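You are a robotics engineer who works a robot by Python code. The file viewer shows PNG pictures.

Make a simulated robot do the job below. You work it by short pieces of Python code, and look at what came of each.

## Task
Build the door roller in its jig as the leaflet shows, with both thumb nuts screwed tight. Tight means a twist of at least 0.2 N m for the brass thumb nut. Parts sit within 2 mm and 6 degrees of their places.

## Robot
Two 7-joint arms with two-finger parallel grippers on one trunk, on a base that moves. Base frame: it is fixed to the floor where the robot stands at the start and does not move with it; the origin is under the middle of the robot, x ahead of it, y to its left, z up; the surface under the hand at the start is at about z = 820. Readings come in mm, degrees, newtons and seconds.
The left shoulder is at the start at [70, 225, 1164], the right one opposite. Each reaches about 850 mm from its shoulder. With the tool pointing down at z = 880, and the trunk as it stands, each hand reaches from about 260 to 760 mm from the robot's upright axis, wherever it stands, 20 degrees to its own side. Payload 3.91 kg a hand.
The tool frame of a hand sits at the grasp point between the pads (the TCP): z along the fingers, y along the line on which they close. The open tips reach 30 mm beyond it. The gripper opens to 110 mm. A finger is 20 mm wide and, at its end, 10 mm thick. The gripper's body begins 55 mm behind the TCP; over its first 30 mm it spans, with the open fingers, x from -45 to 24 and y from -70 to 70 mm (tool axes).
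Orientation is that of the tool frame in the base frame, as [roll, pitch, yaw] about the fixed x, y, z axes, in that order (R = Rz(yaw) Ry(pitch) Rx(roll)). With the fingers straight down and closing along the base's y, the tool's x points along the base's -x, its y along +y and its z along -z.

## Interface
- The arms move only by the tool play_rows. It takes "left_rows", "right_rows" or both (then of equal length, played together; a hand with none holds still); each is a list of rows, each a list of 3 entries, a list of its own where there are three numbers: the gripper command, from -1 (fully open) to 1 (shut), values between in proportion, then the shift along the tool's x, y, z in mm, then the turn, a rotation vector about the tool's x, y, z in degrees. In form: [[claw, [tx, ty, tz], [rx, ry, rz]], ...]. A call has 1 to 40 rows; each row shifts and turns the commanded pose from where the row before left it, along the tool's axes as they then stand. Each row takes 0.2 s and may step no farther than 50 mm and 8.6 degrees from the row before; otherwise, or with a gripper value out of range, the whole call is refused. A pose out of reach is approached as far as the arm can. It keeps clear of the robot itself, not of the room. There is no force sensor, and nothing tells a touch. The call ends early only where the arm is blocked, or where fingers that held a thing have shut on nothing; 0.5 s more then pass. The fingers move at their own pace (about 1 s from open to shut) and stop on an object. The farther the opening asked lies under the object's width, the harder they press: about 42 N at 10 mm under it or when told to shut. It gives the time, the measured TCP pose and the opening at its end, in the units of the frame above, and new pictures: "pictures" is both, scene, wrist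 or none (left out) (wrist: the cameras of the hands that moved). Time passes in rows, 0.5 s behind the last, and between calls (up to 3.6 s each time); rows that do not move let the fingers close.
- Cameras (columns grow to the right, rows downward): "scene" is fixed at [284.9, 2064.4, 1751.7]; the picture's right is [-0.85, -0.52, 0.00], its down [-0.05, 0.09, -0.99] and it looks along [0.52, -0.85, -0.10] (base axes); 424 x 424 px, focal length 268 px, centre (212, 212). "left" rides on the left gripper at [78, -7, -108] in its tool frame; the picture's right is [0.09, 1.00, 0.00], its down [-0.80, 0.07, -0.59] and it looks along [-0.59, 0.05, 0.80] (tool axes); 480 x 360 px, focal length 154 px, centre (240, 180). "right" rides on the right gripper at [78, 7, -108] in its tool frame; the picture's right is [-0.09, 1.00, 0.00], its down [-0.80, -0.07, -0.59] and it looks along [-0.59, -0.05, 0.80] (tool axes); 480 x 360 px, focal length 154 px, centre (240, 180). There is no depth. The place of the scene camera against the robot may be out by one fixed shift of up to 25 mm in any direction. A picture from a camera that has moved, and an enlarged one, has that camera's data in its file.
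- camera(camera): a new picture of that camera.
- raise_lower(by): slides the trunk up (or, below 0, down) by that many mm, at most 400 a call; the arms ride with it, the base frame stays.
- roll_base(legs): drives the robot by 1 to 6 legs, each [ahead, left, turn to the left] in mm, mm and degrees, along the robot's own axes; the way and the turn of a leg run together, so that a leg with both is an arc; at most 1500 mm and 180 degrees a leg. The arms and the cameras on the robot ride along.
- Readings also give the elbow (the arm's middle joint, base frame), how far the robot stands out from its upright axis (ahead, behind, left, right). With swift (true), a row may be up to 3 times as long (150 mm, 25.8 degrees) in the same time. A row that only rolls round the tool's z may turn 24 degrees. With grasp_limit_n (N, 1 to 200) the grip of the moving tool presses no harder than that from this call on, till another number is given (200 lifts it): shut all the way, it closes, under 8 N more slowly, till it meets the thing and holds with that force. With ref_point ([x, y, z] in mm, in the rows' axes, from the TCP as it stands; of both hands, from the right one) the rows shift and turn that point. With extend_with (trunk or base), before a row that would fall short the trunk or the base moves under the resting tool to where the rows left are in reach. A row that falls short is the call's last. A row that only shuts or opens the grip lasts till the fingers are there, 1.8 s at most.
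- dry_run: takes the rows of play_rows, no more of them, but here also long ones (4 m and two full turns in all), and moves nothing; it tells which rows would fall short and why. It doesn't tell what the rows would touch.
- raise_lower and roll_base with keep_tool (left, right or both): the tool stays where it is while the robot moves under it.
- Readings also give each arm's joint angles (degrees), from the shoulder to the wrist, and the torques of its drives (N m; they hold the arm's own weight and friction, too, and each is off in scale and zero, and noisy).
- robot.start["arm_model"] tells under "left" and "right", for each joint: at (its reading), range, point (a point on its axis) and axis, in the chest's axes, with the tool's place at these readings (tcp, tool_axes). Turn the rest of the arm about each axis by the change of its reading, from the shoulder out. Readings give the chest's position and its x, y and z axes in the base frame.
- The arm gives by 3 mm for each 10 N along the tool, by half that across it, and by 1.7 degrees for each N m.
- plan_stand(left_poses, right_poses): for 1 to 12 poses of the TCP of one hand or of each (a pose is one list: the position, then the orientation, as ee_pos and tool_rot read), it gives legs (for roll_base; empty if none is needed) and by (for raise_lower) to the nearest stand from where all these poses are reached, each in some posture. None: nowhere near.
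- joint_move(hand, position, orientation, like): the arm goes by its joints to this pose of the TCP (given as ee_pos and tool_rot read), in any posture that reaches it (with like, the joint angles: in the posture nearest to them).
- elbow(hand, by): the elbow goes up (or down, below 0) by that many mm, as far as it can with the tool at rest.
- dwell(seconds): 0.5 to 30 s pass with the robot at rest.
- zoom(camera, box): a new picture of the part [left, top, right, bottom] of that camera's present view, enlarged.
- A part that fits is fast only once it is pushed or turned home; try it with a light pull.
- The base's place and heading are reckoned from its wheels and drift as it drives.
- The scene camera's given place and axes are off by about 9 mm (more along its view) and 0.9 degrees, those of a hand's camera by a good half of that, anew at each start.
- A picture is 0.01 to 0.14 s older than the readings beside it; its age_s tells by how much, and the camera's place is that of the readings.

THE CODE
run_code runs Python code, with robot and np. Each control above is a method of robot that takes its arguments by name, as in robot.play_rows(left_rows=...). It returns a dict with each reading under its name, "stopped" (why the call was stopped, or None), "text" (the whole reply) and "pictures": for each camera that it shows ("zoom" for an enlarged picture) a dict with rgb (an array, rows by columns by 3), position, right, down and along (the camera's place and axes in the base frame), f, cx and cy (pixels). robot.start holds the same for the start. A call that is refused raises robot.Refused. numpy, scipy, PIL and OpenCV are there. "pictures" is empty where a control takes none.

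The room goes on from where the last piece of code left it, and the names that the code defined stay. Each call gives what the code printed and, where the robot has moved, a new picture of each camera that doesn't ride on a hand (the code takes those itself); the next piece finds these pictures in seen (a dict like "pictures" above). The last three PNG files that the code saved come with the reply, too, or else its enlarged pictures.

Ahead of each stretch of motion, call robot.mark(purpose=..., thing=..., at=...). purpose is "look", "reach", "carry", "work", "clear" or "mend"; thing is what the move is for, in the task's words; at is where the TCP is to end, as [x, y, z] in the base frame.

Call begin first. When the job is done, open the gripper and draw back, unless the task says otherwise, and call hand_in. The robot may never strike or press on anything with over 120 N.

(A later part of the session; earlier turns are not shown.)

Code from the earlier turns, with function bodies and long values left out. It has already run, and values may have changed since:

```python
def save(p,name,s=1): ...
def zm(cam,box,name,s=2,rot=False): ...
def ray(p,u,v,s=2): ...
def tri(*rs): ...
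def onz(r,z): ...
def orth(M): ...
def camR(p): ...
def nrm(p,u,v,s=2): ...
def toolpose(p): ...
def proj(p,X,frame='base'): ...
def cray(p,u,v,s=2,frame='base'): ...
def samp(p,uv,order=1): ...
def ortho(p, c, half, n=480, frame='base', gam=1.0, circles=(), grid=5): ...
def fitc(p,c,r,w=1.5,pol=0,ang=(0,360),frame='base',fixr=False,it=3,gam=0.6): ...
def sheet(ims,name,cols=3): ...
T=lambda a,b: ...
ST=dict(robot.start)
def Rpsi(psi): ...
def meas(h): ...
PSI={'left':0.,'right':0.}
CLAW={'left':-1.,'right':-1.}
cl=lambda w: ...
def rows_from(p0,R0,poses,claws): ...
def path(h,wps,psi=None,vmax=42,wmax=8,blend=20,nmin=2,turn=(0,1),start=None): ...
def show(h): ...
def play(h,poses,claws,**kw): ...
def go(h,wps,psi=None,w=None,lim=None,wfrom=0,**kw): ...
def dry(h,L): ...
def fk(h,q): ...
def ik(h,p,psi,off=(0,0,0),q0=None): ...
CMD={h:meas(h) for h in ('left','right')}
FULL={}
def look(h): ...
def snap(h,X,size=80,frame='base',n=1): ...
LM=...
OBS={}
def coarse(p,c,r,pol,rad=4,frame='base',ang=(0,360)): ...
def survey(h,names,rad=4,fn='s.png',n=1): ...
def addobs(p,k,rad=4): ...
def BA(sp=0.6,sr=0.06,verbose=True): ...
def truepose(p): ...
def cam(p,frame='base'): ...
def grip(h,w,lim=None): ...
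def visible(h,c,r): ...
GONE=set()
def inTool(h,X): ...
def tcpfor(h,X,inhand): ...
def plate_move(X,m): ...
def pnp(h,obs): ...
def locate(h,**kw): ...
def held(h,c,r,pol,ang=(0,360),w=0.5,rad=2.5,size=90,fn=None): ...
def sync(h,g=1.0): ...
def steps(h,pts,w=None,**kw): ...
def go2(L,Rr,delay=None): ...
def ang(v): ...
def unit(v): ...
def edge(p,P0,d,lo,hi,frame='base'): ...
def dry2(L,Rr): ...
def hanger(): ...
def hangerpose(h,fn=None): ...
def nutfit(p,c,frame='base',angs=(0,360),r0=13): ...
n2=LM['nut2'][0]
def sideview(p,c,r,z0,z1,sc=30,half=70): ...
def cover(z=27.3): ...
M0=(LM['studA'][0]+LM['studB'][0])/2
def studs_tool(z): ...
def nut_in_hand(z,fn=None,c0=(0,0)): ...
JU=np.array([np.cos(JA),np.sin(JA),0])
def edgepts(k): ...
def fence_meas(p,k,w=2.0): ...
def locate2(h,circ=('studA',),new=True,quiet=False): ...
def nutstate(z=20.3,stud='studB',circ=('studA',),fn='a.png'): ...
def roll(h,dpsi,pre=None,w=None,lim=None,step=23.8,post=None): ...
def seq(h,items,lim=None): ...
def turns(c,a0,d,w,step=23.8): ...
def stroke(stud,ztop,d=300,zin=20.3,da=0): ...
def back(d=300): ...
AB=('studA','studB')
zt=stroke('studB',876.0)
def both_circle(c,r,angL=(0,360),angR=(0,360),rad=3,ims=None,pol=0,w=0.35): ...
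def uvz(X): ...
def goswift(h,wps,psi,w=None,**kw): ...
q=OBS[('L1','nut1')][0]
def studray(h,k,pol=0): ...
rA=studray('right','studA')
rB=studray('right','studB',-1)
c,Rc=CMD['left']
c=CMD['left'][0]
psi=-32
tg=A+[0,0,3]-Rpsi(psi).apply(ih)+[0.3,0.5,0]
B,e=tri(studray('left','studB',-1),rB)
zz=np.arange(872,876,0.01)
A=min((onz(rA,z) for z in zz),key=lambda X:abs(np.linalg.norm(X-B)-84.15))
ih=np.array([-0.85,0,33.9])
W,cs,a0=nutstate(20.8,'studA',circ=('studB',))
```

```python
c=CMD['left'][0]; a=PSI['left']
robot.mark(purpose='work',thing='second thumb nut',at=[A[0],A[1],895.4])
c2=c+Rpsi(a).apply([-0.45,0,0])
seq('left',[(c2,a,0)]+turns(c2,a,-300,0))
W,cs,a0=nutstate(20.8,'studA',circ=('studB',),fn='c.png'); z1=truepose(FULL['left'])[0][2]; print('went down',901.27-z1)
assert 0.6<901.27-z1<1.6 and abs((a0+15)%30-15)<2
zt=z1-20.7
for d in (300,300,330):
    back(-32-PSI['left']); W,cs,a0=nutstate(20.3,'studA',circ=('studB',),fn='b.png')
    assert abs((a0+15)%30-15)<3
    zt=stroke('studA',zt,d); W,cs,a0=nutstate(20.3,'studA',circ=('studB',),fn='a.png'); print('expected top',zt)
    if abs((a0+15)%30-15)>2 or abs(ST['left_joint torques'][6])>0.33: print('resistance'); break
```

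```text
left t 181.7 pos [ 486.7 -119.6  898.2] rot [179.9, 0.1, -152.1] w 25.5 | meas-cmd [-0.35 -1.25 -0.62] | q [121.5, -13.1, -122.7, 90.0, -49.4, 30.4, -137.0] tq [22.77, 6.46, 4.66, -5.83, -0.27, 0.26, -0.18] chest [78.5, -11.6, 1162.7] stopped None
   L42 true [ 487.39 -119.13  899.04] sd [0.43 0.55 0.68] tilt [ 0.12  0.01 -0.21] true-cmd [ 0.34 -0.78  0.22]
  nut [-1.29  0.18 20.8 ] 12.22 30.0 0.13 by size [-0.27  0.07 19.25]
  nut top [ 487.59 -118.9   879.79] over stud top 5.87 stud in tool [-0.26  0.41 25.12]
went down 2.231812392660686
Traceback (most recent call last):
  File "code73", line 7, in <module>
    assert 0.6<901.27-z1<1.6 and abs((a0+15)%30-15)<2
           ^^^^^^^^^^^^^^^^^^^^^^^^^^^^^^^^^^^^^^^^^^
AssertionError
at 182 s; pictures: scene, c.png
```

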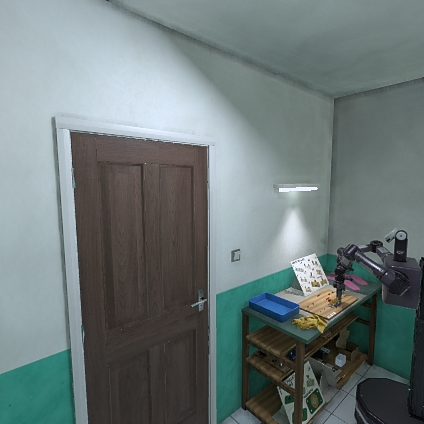

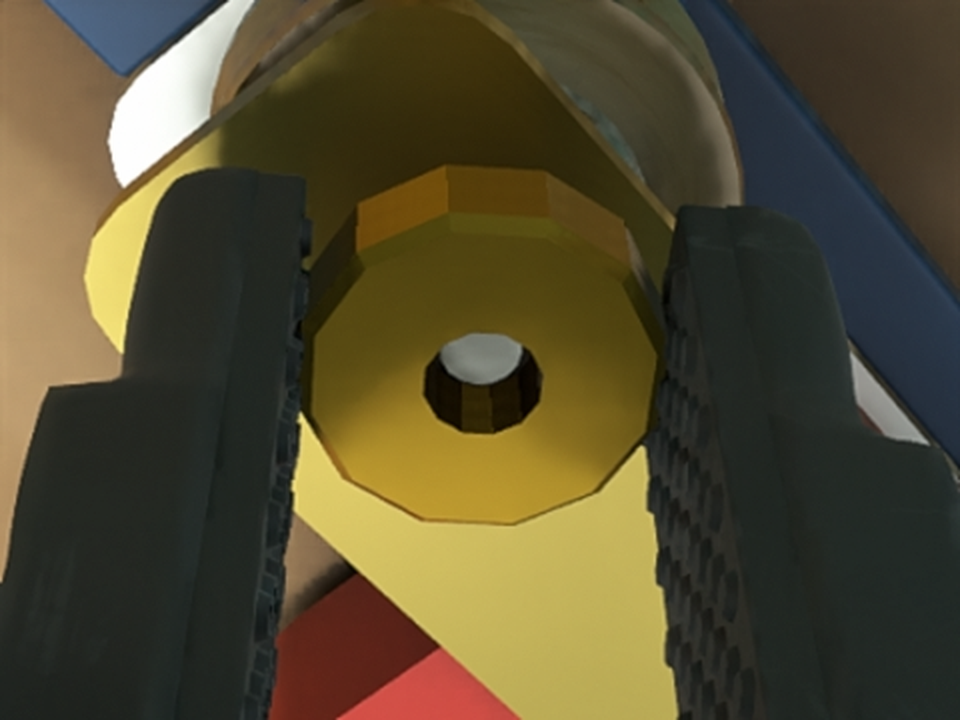

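```python
zt=879.4
for d in (300,300,330):
    back(-32-PSI['left']); W,cs,a0=nutstate(20.3,'studA',circ=('studB',),fn='b.png')
    assert abs((a0+15)%30-15)<3
    zt=stroke('studA',zt,d,zin=20.6); W,cs,a0=nutstate(20.3,'studA',circ=('studB',),fn='a.png'); print('expected top',zt)
    if abs((a0+15)%30-15)>2 or abs(ST['left_joint torques'][6])>0.33: print('resistance'); break
look('right'); save(snap('right',M0-[0,0,10],size=100),'c.png',2)
```

```text
left t 185.2 pos [ 487.9 -119.8  897.6] rot [179.9, -0.2, 148.1] w 35.5 | meas-cmd [ 0.85 -1.45 -1.22] | q [106.2, -7.8, -107.5, 84.7, -71.9, 17.8, 150.9] tq [22.64, 3.0, 7.91, -3.52, 0.0, 0.09, -0.18] chest [78.7, -11.1, 1162.5] stopped None
   L43 true [ 487.75 -118.59  897.84] sd [0.17 0.12 0.31] tilt [0.28 0.2  0.1 ] true-cmd [ 0.7  -0.24 -0.98]
  nut [-1.11  0.09 20.3 ] 12.32 29.9 0.092 by size [ 0.57 -0.09 17.75]
  nut top [ 487.16 -118.27  880.09] over stud top 6.17 stud in tool [ 0.14 -0.32 23.92]
left t 189.9 pos [ 488.9 -118.1  898.4] rot [-179.8, 0.3, -152.0] w 25.4 | meas-cmd [ 1.28  0.78 -0.46] | q [121.3, -13.1, -122.4, 89.8, -49.9, 30.0, -137.1] tq [22.77, 5.67, 6.95, -6.42, 0.52, 0.51, -0.21] chest [77.0, -11.6, 1162.4] stopped None
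   L44 true [ 488.52 -118.17  899.61] sd [0.53 1.15 0.95] tilt [ 0.1  -0.35 -0.01] true-cmd [0.89 0.71 0.75]
  nut [ 1.23  0.02 20.3 ] 12.03 29.6 0.068 by size [ 0.96  0.05 20.72]
  nut top [ 487.77 -118.53  878.89] over stud top 4.97 stud in tool [ 1.4   0.12 25.68]
expected top 878.3583333333333
left t 193.6 pos [ 487.6 -119.1  899.3] rot [179.9, -0.3, 148.1] w 35.6 | meas-cmd [-0.02 -0.22  0.44] | q [106.1, -7.9, -107.3, 84.4, -72.2, 17.7, 150.7] tq [23.29, 3.98, 7.96, -3.56, 0.07, 0.1, -0.21] chest [76.9, -11.9, 1162.9] stopped None
   L45 true [ 487.79 -119.36  898.87] sd [0.15 0.13 0.26] tilt [0.2  0.11 0.05] true-cmd [ 0.17 -0.48  0.02]
  nut [ 0.33 -0.12 20.3 ] 12.15 29.5 0.104 by size [ 0.87 -0.18 19.47]
  nut top [ 486.92 -118.99  879.41] over stud top 5.49 stud in tool [ 0.56 -0.24 24.96]
left t 198.1 pos [ 487.6 -118.6  898.8] rot [179.8, 0.3, -152.1] w 25.5 | meas-cmd [0.25 0.76 0.98] | q [121.1, -13.3, -122.5, 89.6, -50.0, 30.1, -137.3] tq [22.77, 5.64, 6.88, -6.01, 0.5, 0.23, -0.11] chest [77.0, -11.6, 1162.6] stopped None
   L46 true [ 488.09 -119.17  897.96] sd [0.44 0.55 0.67] tilt [ 0.22 -0.18 -0.07] true-cmd [0.73 0.19 0.15]
  nut [ 1.17  0.05 20.3 ] 12.03 28.9 0.093 by size [ 0.9   0.07 20.72]
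  nut top [ 487.32 -119.45  877.24] over stud top 3.32 stud in tool [ 0.95  0.38 24.04]
expected top 877.3166666666667
left t 201.8 pos [ 488.1 -119.6  897.4] rot [179.8, -0.2, 148.1] w 35.6 | meas-cmd [ 0.75 -0.24 -0.42] | q [106.1, -7.9, -107.4, 84.5, -72.1, 17.7, 150.9] tq [23.0, 2.98, 7.73, -3.43, 0.02, -0.08, -0.14] chest [77.0, -11.8, 1162.6] stopped None
   L47 true [ 487.93 -119.06  898.57] sd [0.13 0.11 0.2 ] tilt [0.3  0.11 0.22] true-cmd [0.57 0.3  0.76]
  nut [ 0.83 -0.76 20.3 ] 12.08 0.2 0.056 by size [ 0.89 -0.77 20.2 ]
  nut top [ 486.72 -119.14  878.38] over stud top 4.46 stud in tool [ 0.45 -0.76 24.65]
left t 206.5 pos [ 486.3 -118.6  895.4] rot [179.8, -0.1, 178.0] w 25.6 | meas-cmd [-1.01  0.96 -1.27] | q [125.3, -15.7, -127.0, 90.8, -42.0, 33.1, -162.6] tq [20.66, 7.1, 6.08, -4.65, 0.32, 0.69, -0.1] chest [78.9, -12.0, 1163.6] stopped None
   L48 true [ 487.26 -119.66  897.05] sd [0.14 0.11 0.25] tilt [ 0.31  0.16 -0.01] true-cmd [-0.05 -0.1   0.38]
  nut [ 0.45  0.12 20.3 ] 12.17 0.0 0.08 by size [ 1.12  0.05 19.27]
  nut top [ 486.08 -119.47  877.78] over stud top 3.86 stud in tool [ 0.18  0.09 23.13]
expected top 876.1708333333333
at 207 s; pictures: scene, b.png, a.png, c.png
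```

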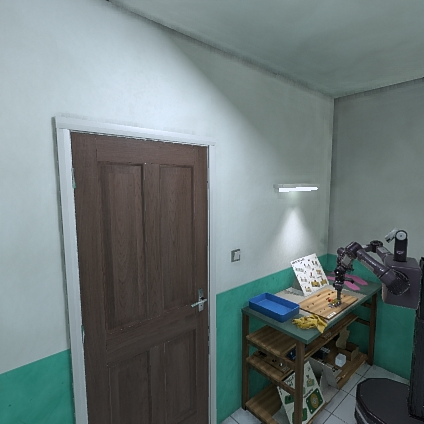

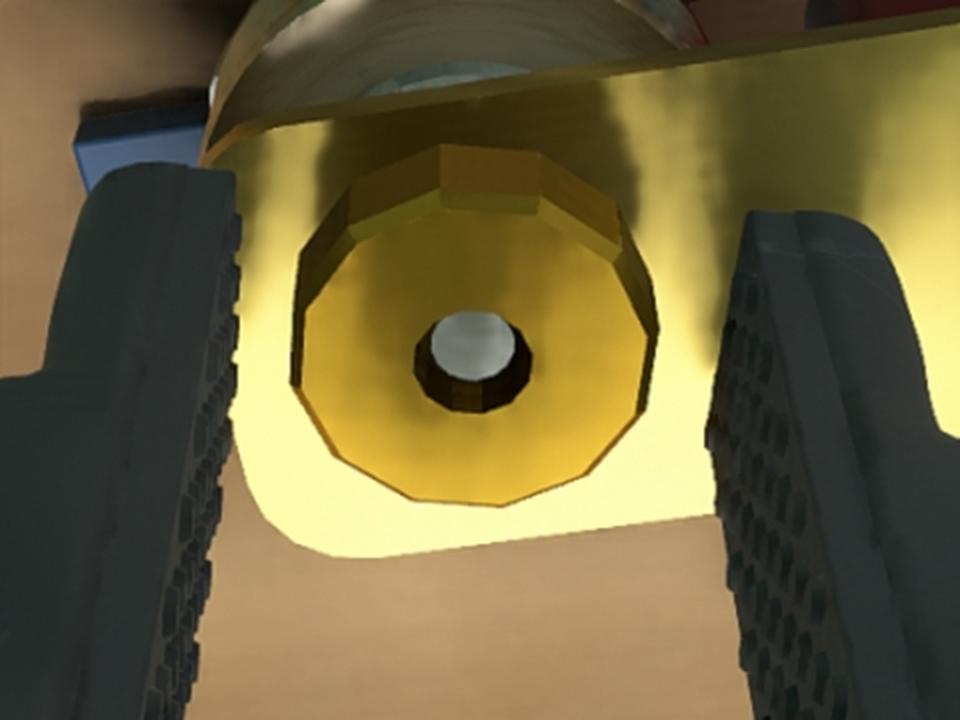

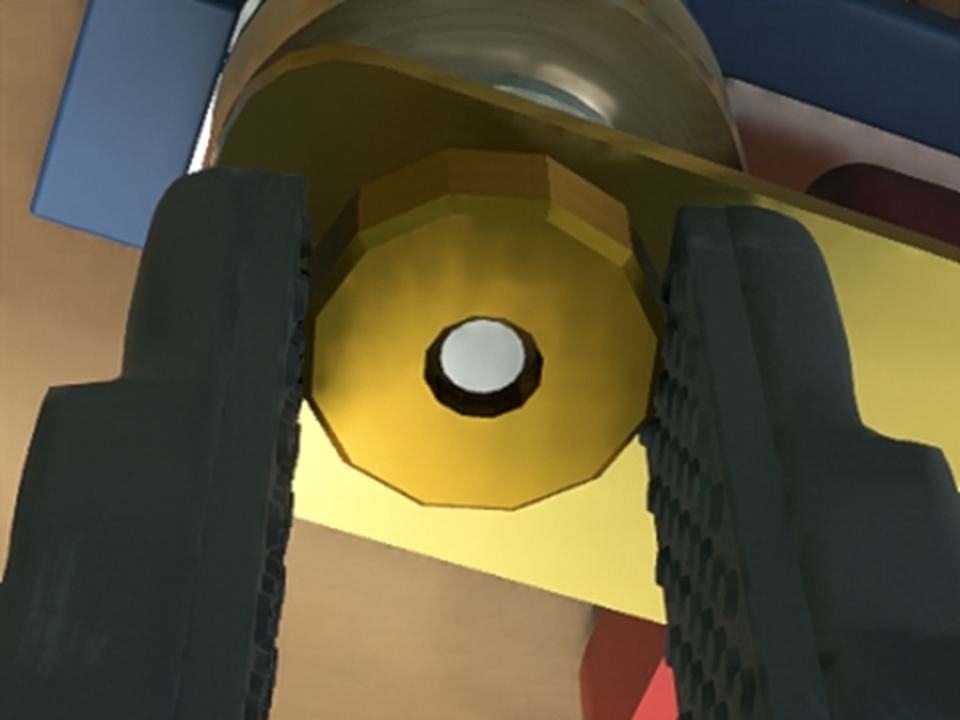

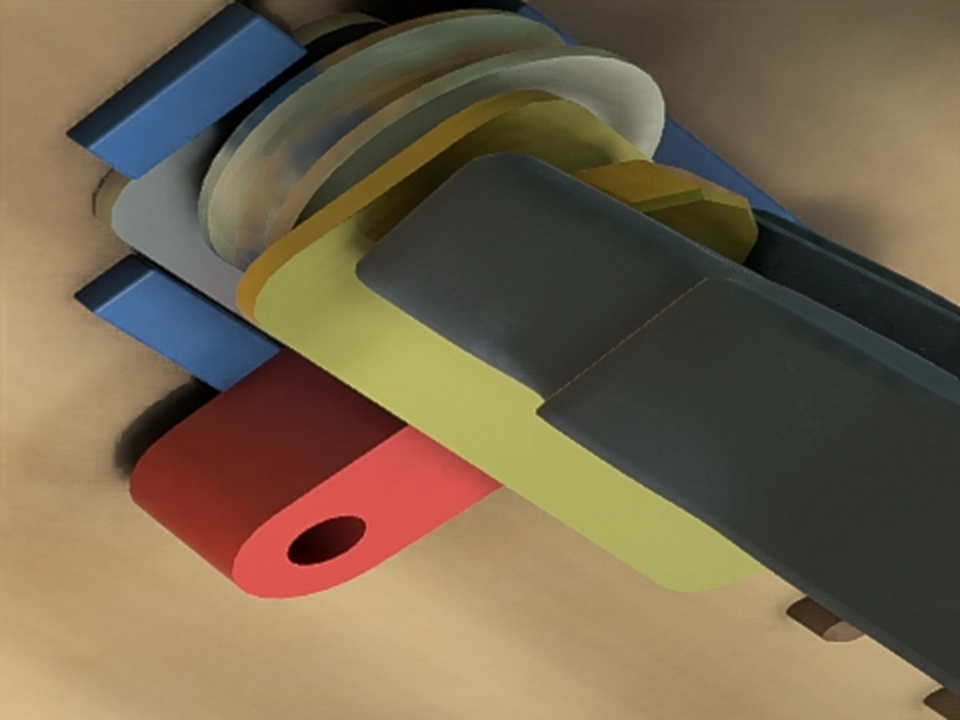

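```python
LM['studA'][2]=-1
back(-32-PSI['left']); W,cs,a0=nutstate(20.3,'studA',circ=AB,fn='b.png')
assert abs((a0+15)%30-15)<3
zt=stroke('studA',876.3,300,zin=20.4); W,cs,a0=nutstate(20.3,'studA',circ=AB,fn='a.png'); print('expected top',zt)
```

```text
left t 210.8 pos [ 486.8 -119.1  895.3] rot [-180.0, -0.3, 148.3] w 35.5 | meas-cmd [-0.51  0.46 -1.37] | q [105.4, -7.8, -106.9, 84.2, -72.5, 17.2, 150.6] tq [22.85, 3.69, 8.04, -3.35, 0.04, 0.14, -0.19] chest [78.9, -11.6, 1163.3] stopped None
   L49 true [ 487.67 -119.9   897.09] sd [0.1  0.1  0.12] tilt [0.12 0.22 0.3 ] true-cmd [ 0.36 -0.35  0.42]
  nut [ 1.14  0.12 20.3 ] 12.12 30.0 0.095 by size [ 1.48  0.08 19.78]
  nut top [ 486.38 -119.02  877.31] over stud top 3.39 stud in tool [ 0.33  0.24 23.17]
left t 215.6 pos [ 486.  -119.2  894.8] rot [180.0, 0.0, -151.9] w 26.0 | meas-cmd [-1.68  0.43 -0.76] | q [120.4, -13.1, -122.4, 89.5, -50.2, 29.6, -137.2] tq [23.56, 6.2, 6.21, -7.17, 0.34, -0.28, -0.4] chest [78.2, -11.4, 1164.0] stopped None
   L50 true [ 486.39 -119.78  895.73] sd [0.36 0.36 0.53] tilt [0.06 0.01 0.1 ] true-cmd [-1.29 -0.15  0.17]
  nut [-0.61  0.08 20.3 ] 12.09 24.2 0.104 by size [-0.48  0.07 20.09]
  nut top [ 486.77 -119.48  875.64] over stud top 1.72 stud in tool [-1.03  0.12 21.81]
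expected top 875.2583333333333
at 216 s; pictures: scene, b.png, a.png
```

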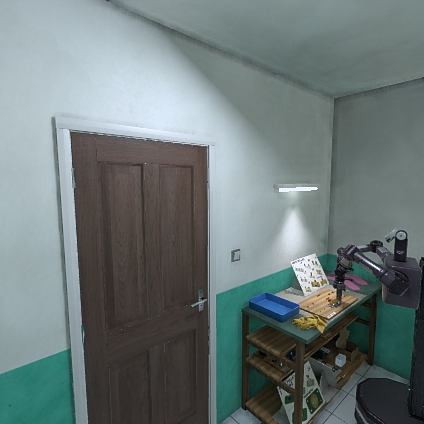

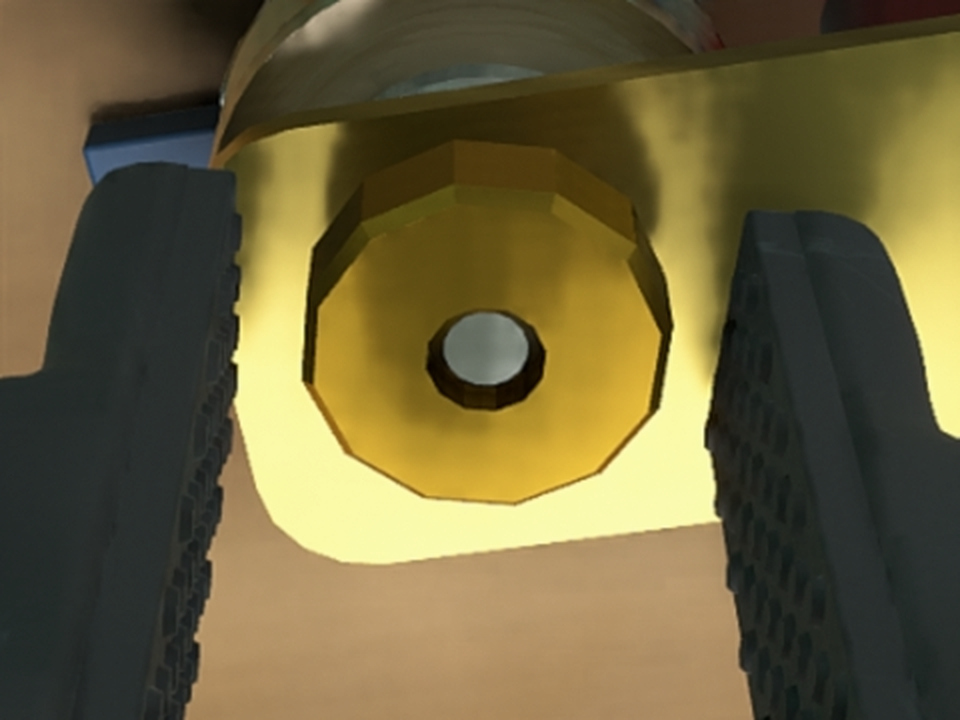

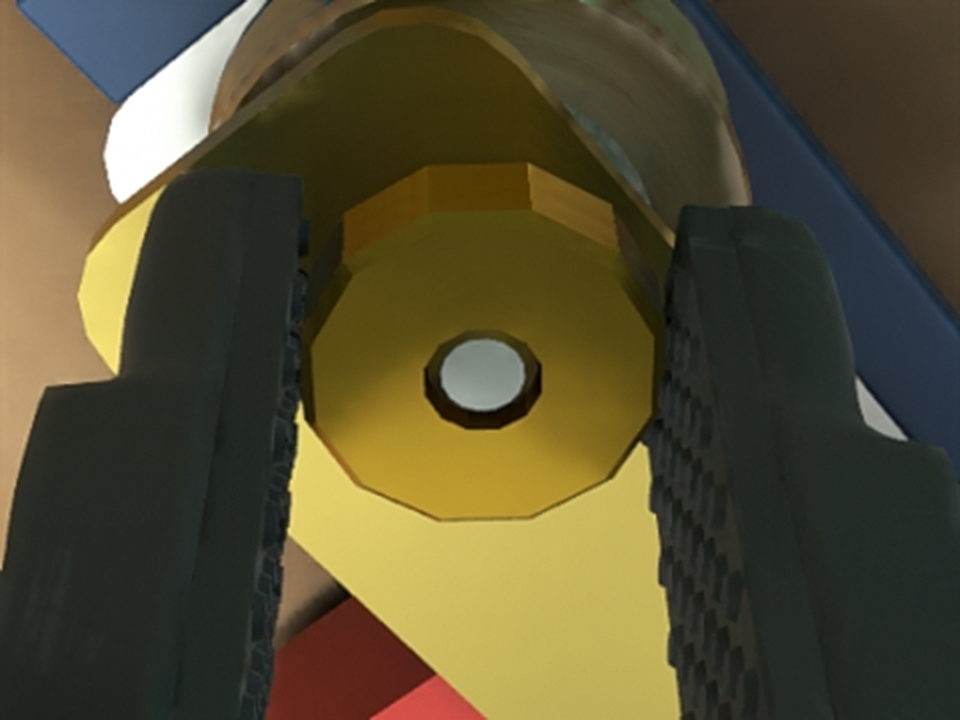

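```python
c=CMD['left'][0]-[0.3,0,0.5]; a=PSI['left']
seq('left',[(c,a,0),(c,a,0)]+turns(c,a,-20,0,4),lim=34)
W,cs,a0=nutstate(20.3,'studA',circ=(),fn='a.png')
```

```text
left t 217.4 pos [ 486.3 -119.1  894.7] rot [179.7, 0.0, -172.1] w 25.6 | meas-cmd [-1.08  0.53 -0.36] | q [123.3, -14.9, -125.5, 90.1, -45.0, 32.0, -154.5] tq [21.7, 5.99, 5.62, -6.29, 0.47, -0.18, -0.3] chest [78.0, -11.2, 1164.0] stopped None
   L51 true [ 487.47 -117.34  895.63] sd [0.41 1.15 0.51] tilt [0.29 0.16 0.01] true-cmd [0.09 2.3  0.57]
  nut [-0.33  0.18 20.3 ] 12.23 4.9 0.092 by size [ 0.74  0.07 18.66]
  nut top [ 486.67 -117.28  876.98] over stud top 3.06 stud in tool [ 0.44 -1.9  21.7 ]
at 217 s; pictures: scene, a.png
```

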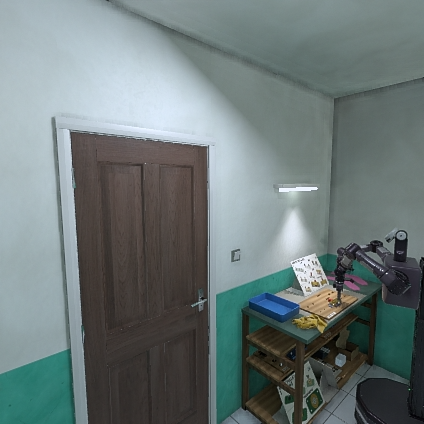

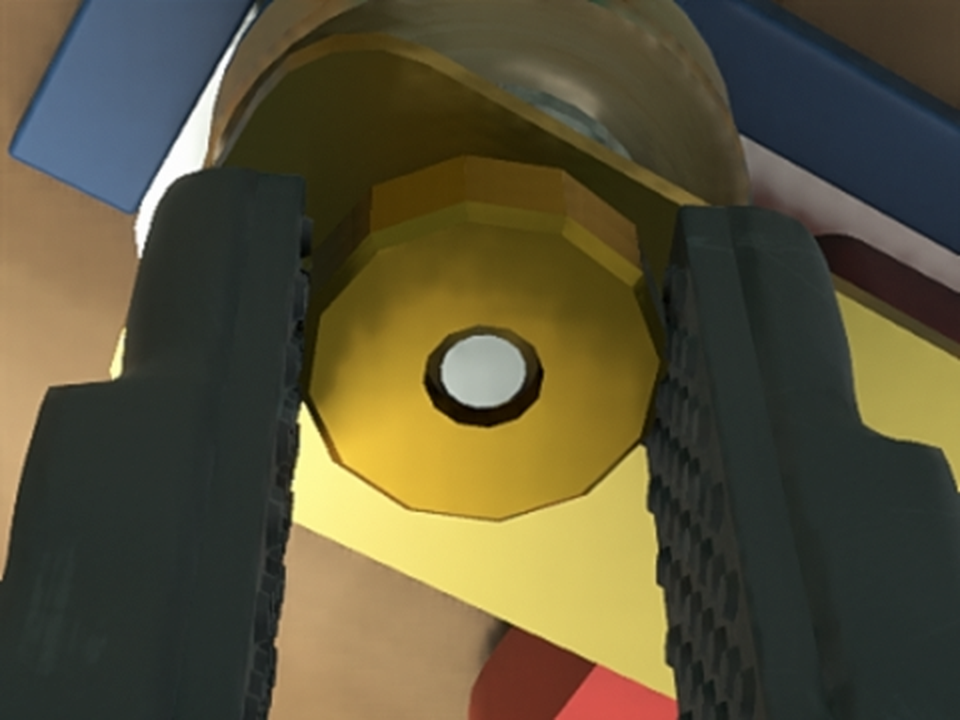

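```python
seq('left',turns(CMD['left'][0],PSI['left'],-9,0,3))
W,cs,a0=nutstate(20.3,'studA',circ=(),fn='a.png')
```

```text
left t 218.2 pos [ 486.5 -119.   894.7] rot [-180.0, 0.0, 179.8] w 25.7 | meas-cmd [-0.88  0.63 -0.36] | q [124.5, -15.4, -126.8, 90.7, -42.5, 32.6, -161.3] tq [22.67, 6.76, 5.6, -7.36, 0.36, -0.15, -0.75] chest [78.1, -11.3, 1163.9] stopped None
   L52 true [ 486.93 -119.26  895.49] sd [0.13 0.11 0.21] tilt [-0.01  0.15  0.78] true-cmd [-0.44  0.37  0.44]
  nut [-0.16  0.04 20.3 ] 12.19 26.4 0.081 by size [ 0.65 -0.04 19.06]
  nut top [ 486.24 -119.31  876.43] over stud top 2.51 stud in tool [-0.36  0.1  21.57]
at 218 s; pictures: scene, a.png
```

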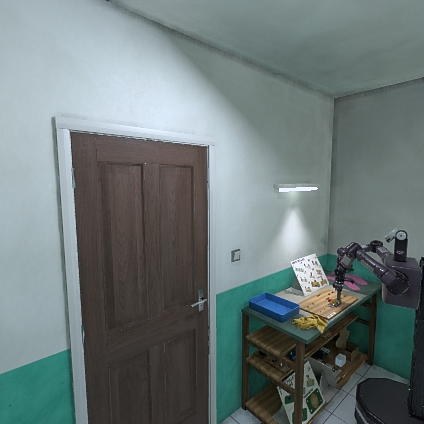

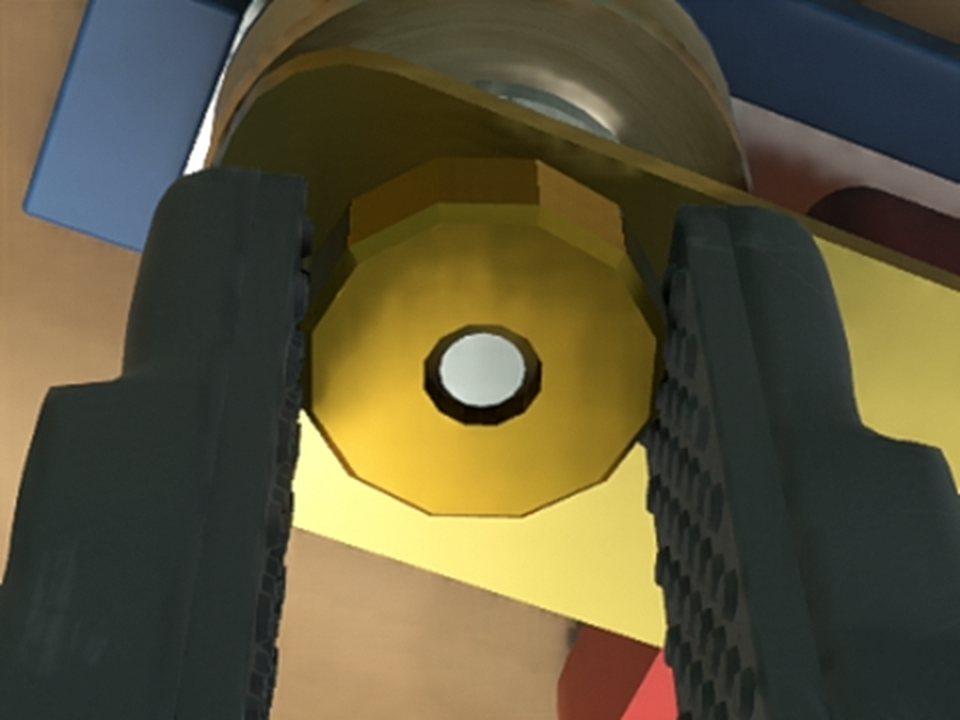

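```python
c=CMD['left'][0]
robot.mark(purpose='clear',thing='second thumb nut',at=[520,30,990])
grip('left',44)
dry('left',[(c[0],c[1],940,PSI['left']),(520,30,990,PSI['left']+20)])
go('left',[[c[0],c[1],945],[520,30,990]],psi=PSI['left']+20,w=70,wfrom=0.4,vmax=36,turn=(0.2,1))
locate2('left',circ=()); locate2('right',circ=())
ims=[]
for k in AB:
    X,e=both_circle(LM[k][0],3,ims=ims,pol=-1); print(k,uvz(X),e); LM[k][0]=X
M0=(LM['studA'][0]+LM['studB'][0])/2
X,e=both_circle(M0+47*JU-[0,0,13],5.33,ims=ims,pol=1); print('hanger eye',uvz(X),e)
for k in AB:
    p=snap('left',LM[k][0],n=2); print(k,nutfit(p,LM[k][0]+[0,0,1],r0=12.3))
save(snap('left',M0-[0,0,15]+12*JU,size=110),'a.png',2); save(snap('right',M0-[0,0,15],size=110),'b.png',2)
zm('scene',[290,270,360,335],'c.png',2.5);
```

```text
left t 219.0 pos [ 487.7 -119.5  896.3] rot [179.9, -0.2, 178.7] w 44.2 | meas-cmd [0.32 0.13 1.24] | q [124.7, -15.5, -126.9, 90.6, -42.3, 32.8, -162.2] tq [21.36, 7.14, 5.26, -6.01, 0.07, 0.0, -0.15] chest [78.4, -11.7, 1164.0] stopped None
every row is in reach
left t 221.7 pos [520.9  30.3 986.8] rot [180.0, 0.1, -161.2] w 70.4 | meas-cmd [ 0.9  0.3 -3.2] | q [137.2, 10.8, -129.2, 106.2, -50.3, 36.7, -158.9] tq [21.02, 2.9, 5.39, -6.97, 0.1, 0.07, -0.19] chest [77.5, -12.5, 1162.9] stopped None
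L53 {'far': (13, -0.0), 'eRn': (2, -0.14), 'eLf': (12, -0.11), 'endL': (41, -0.02), 'eLn': (18, -0.01), 'endR': (14, 0.02), 'farR': (2, -0.13)} [] plate [0. 0. 0.]
   L53 true [521.21  30.31 988.61] sd [0.2  0.18 0.27] tilt [ 0.12 -0.1  -0.09] true-cmd [ 1.21  0.31 -1.39]
R42 {'far': (102, -0.02), 'eRf': (42, 0.09), 'eRn': (28, 0.11), 'endR': (72, 0.01), 'near': (103, -0.01), 'farR': (42, -0.03)} [] plate [0. 0. 0.]
   R42 true [ 505.29 -364.75  913.63] sd [0.27 0.36 0.39] tilt [ 0.09 -0.19  0.18] true-cmd [ 0.29  0.25 -1.37]
studA [ -8.36 -42.3  874.03] [0.03, 0.03]
studB [ -7.29  41.87 874.11] [0.05, 0.05]
hanger eye [ 38.97   0.29 860.69] [0.06, 0.06]
studA (array([ 487.13, -119.13,  875.03]), np.float64(12.19), np.float64(2.5), 0.07)
studB (array([513.28, -39.24, 875.11]), np.float64(12.21), np.float64(20.8), 0.044)
at 222 s; pictures: scene, a.png, b.png, c.png
```

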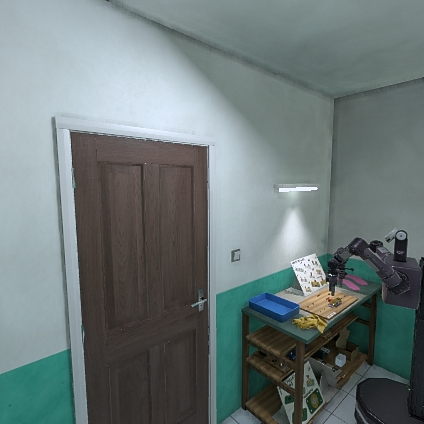

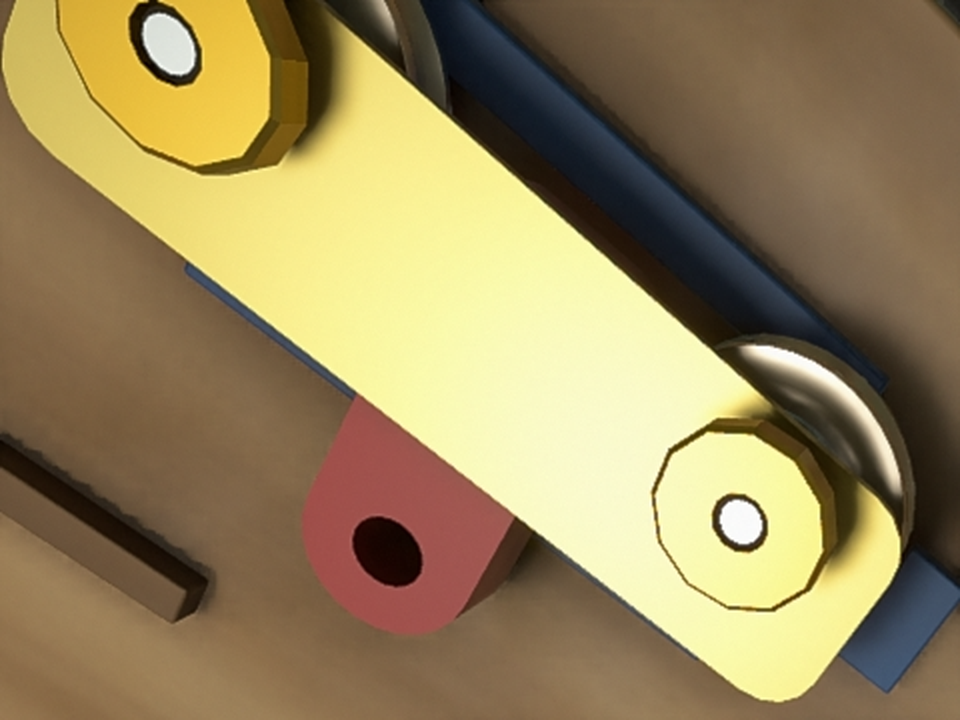

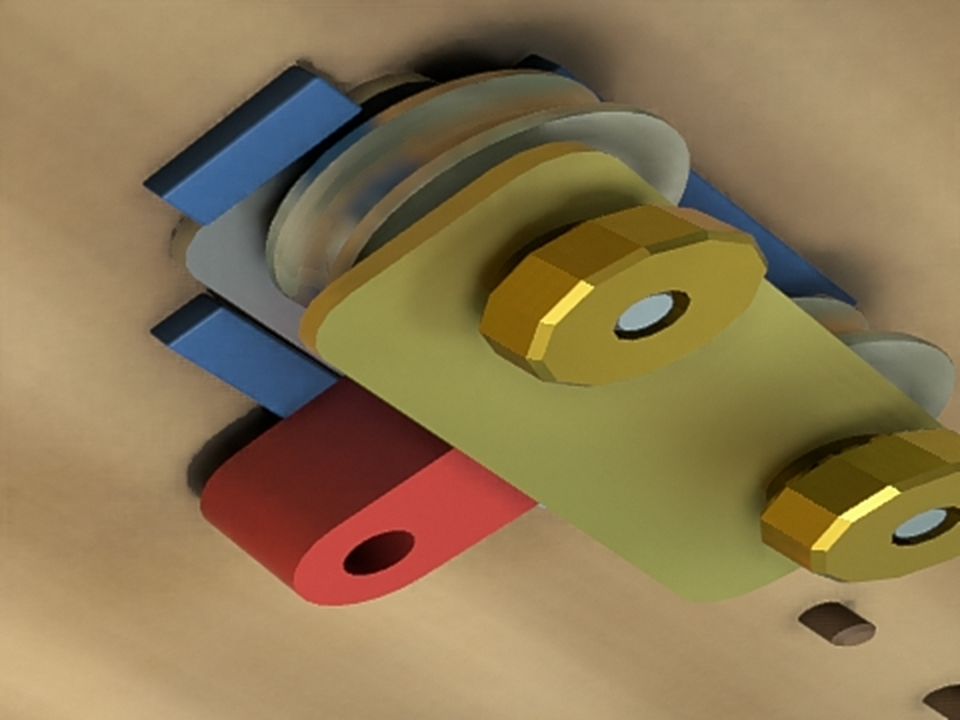

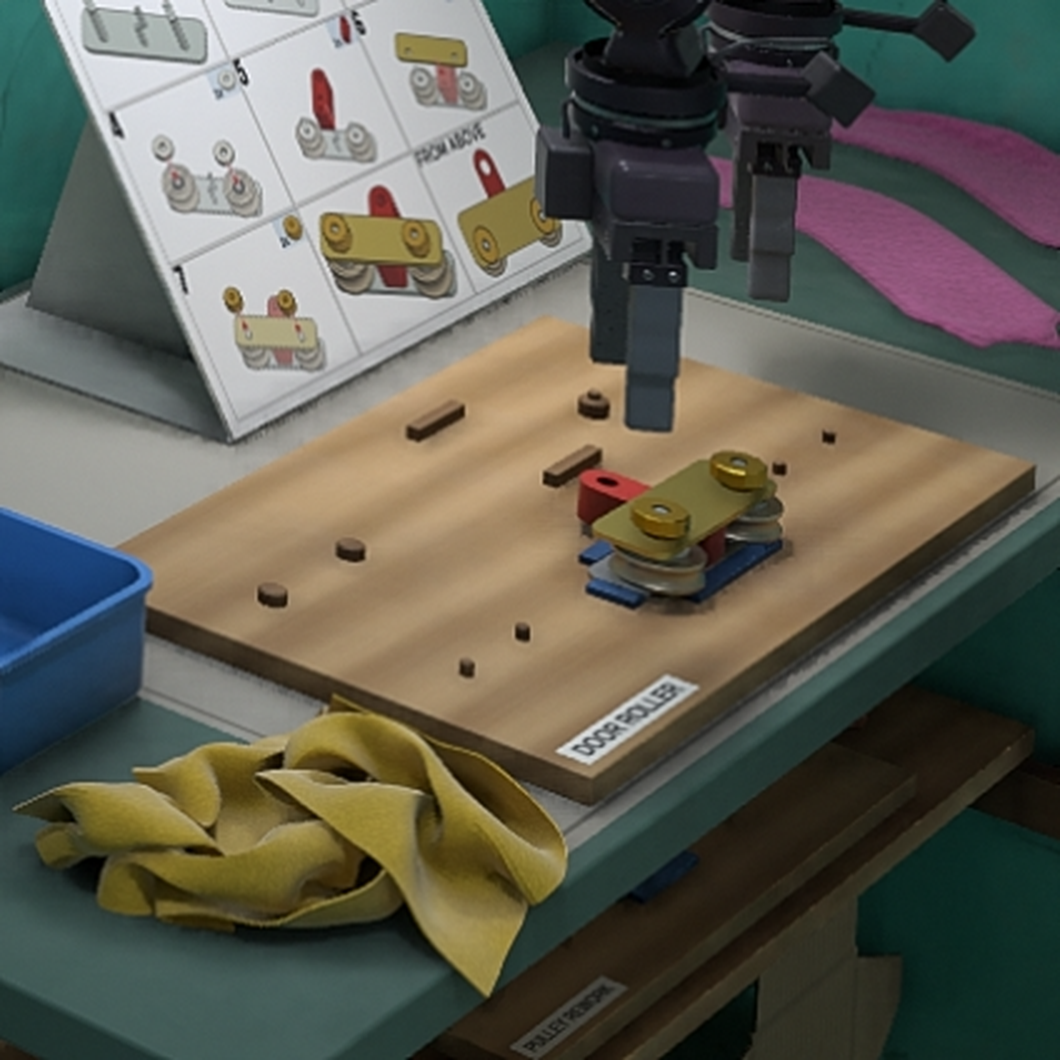

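Request:
hand_in()

```text
Handed in.
```

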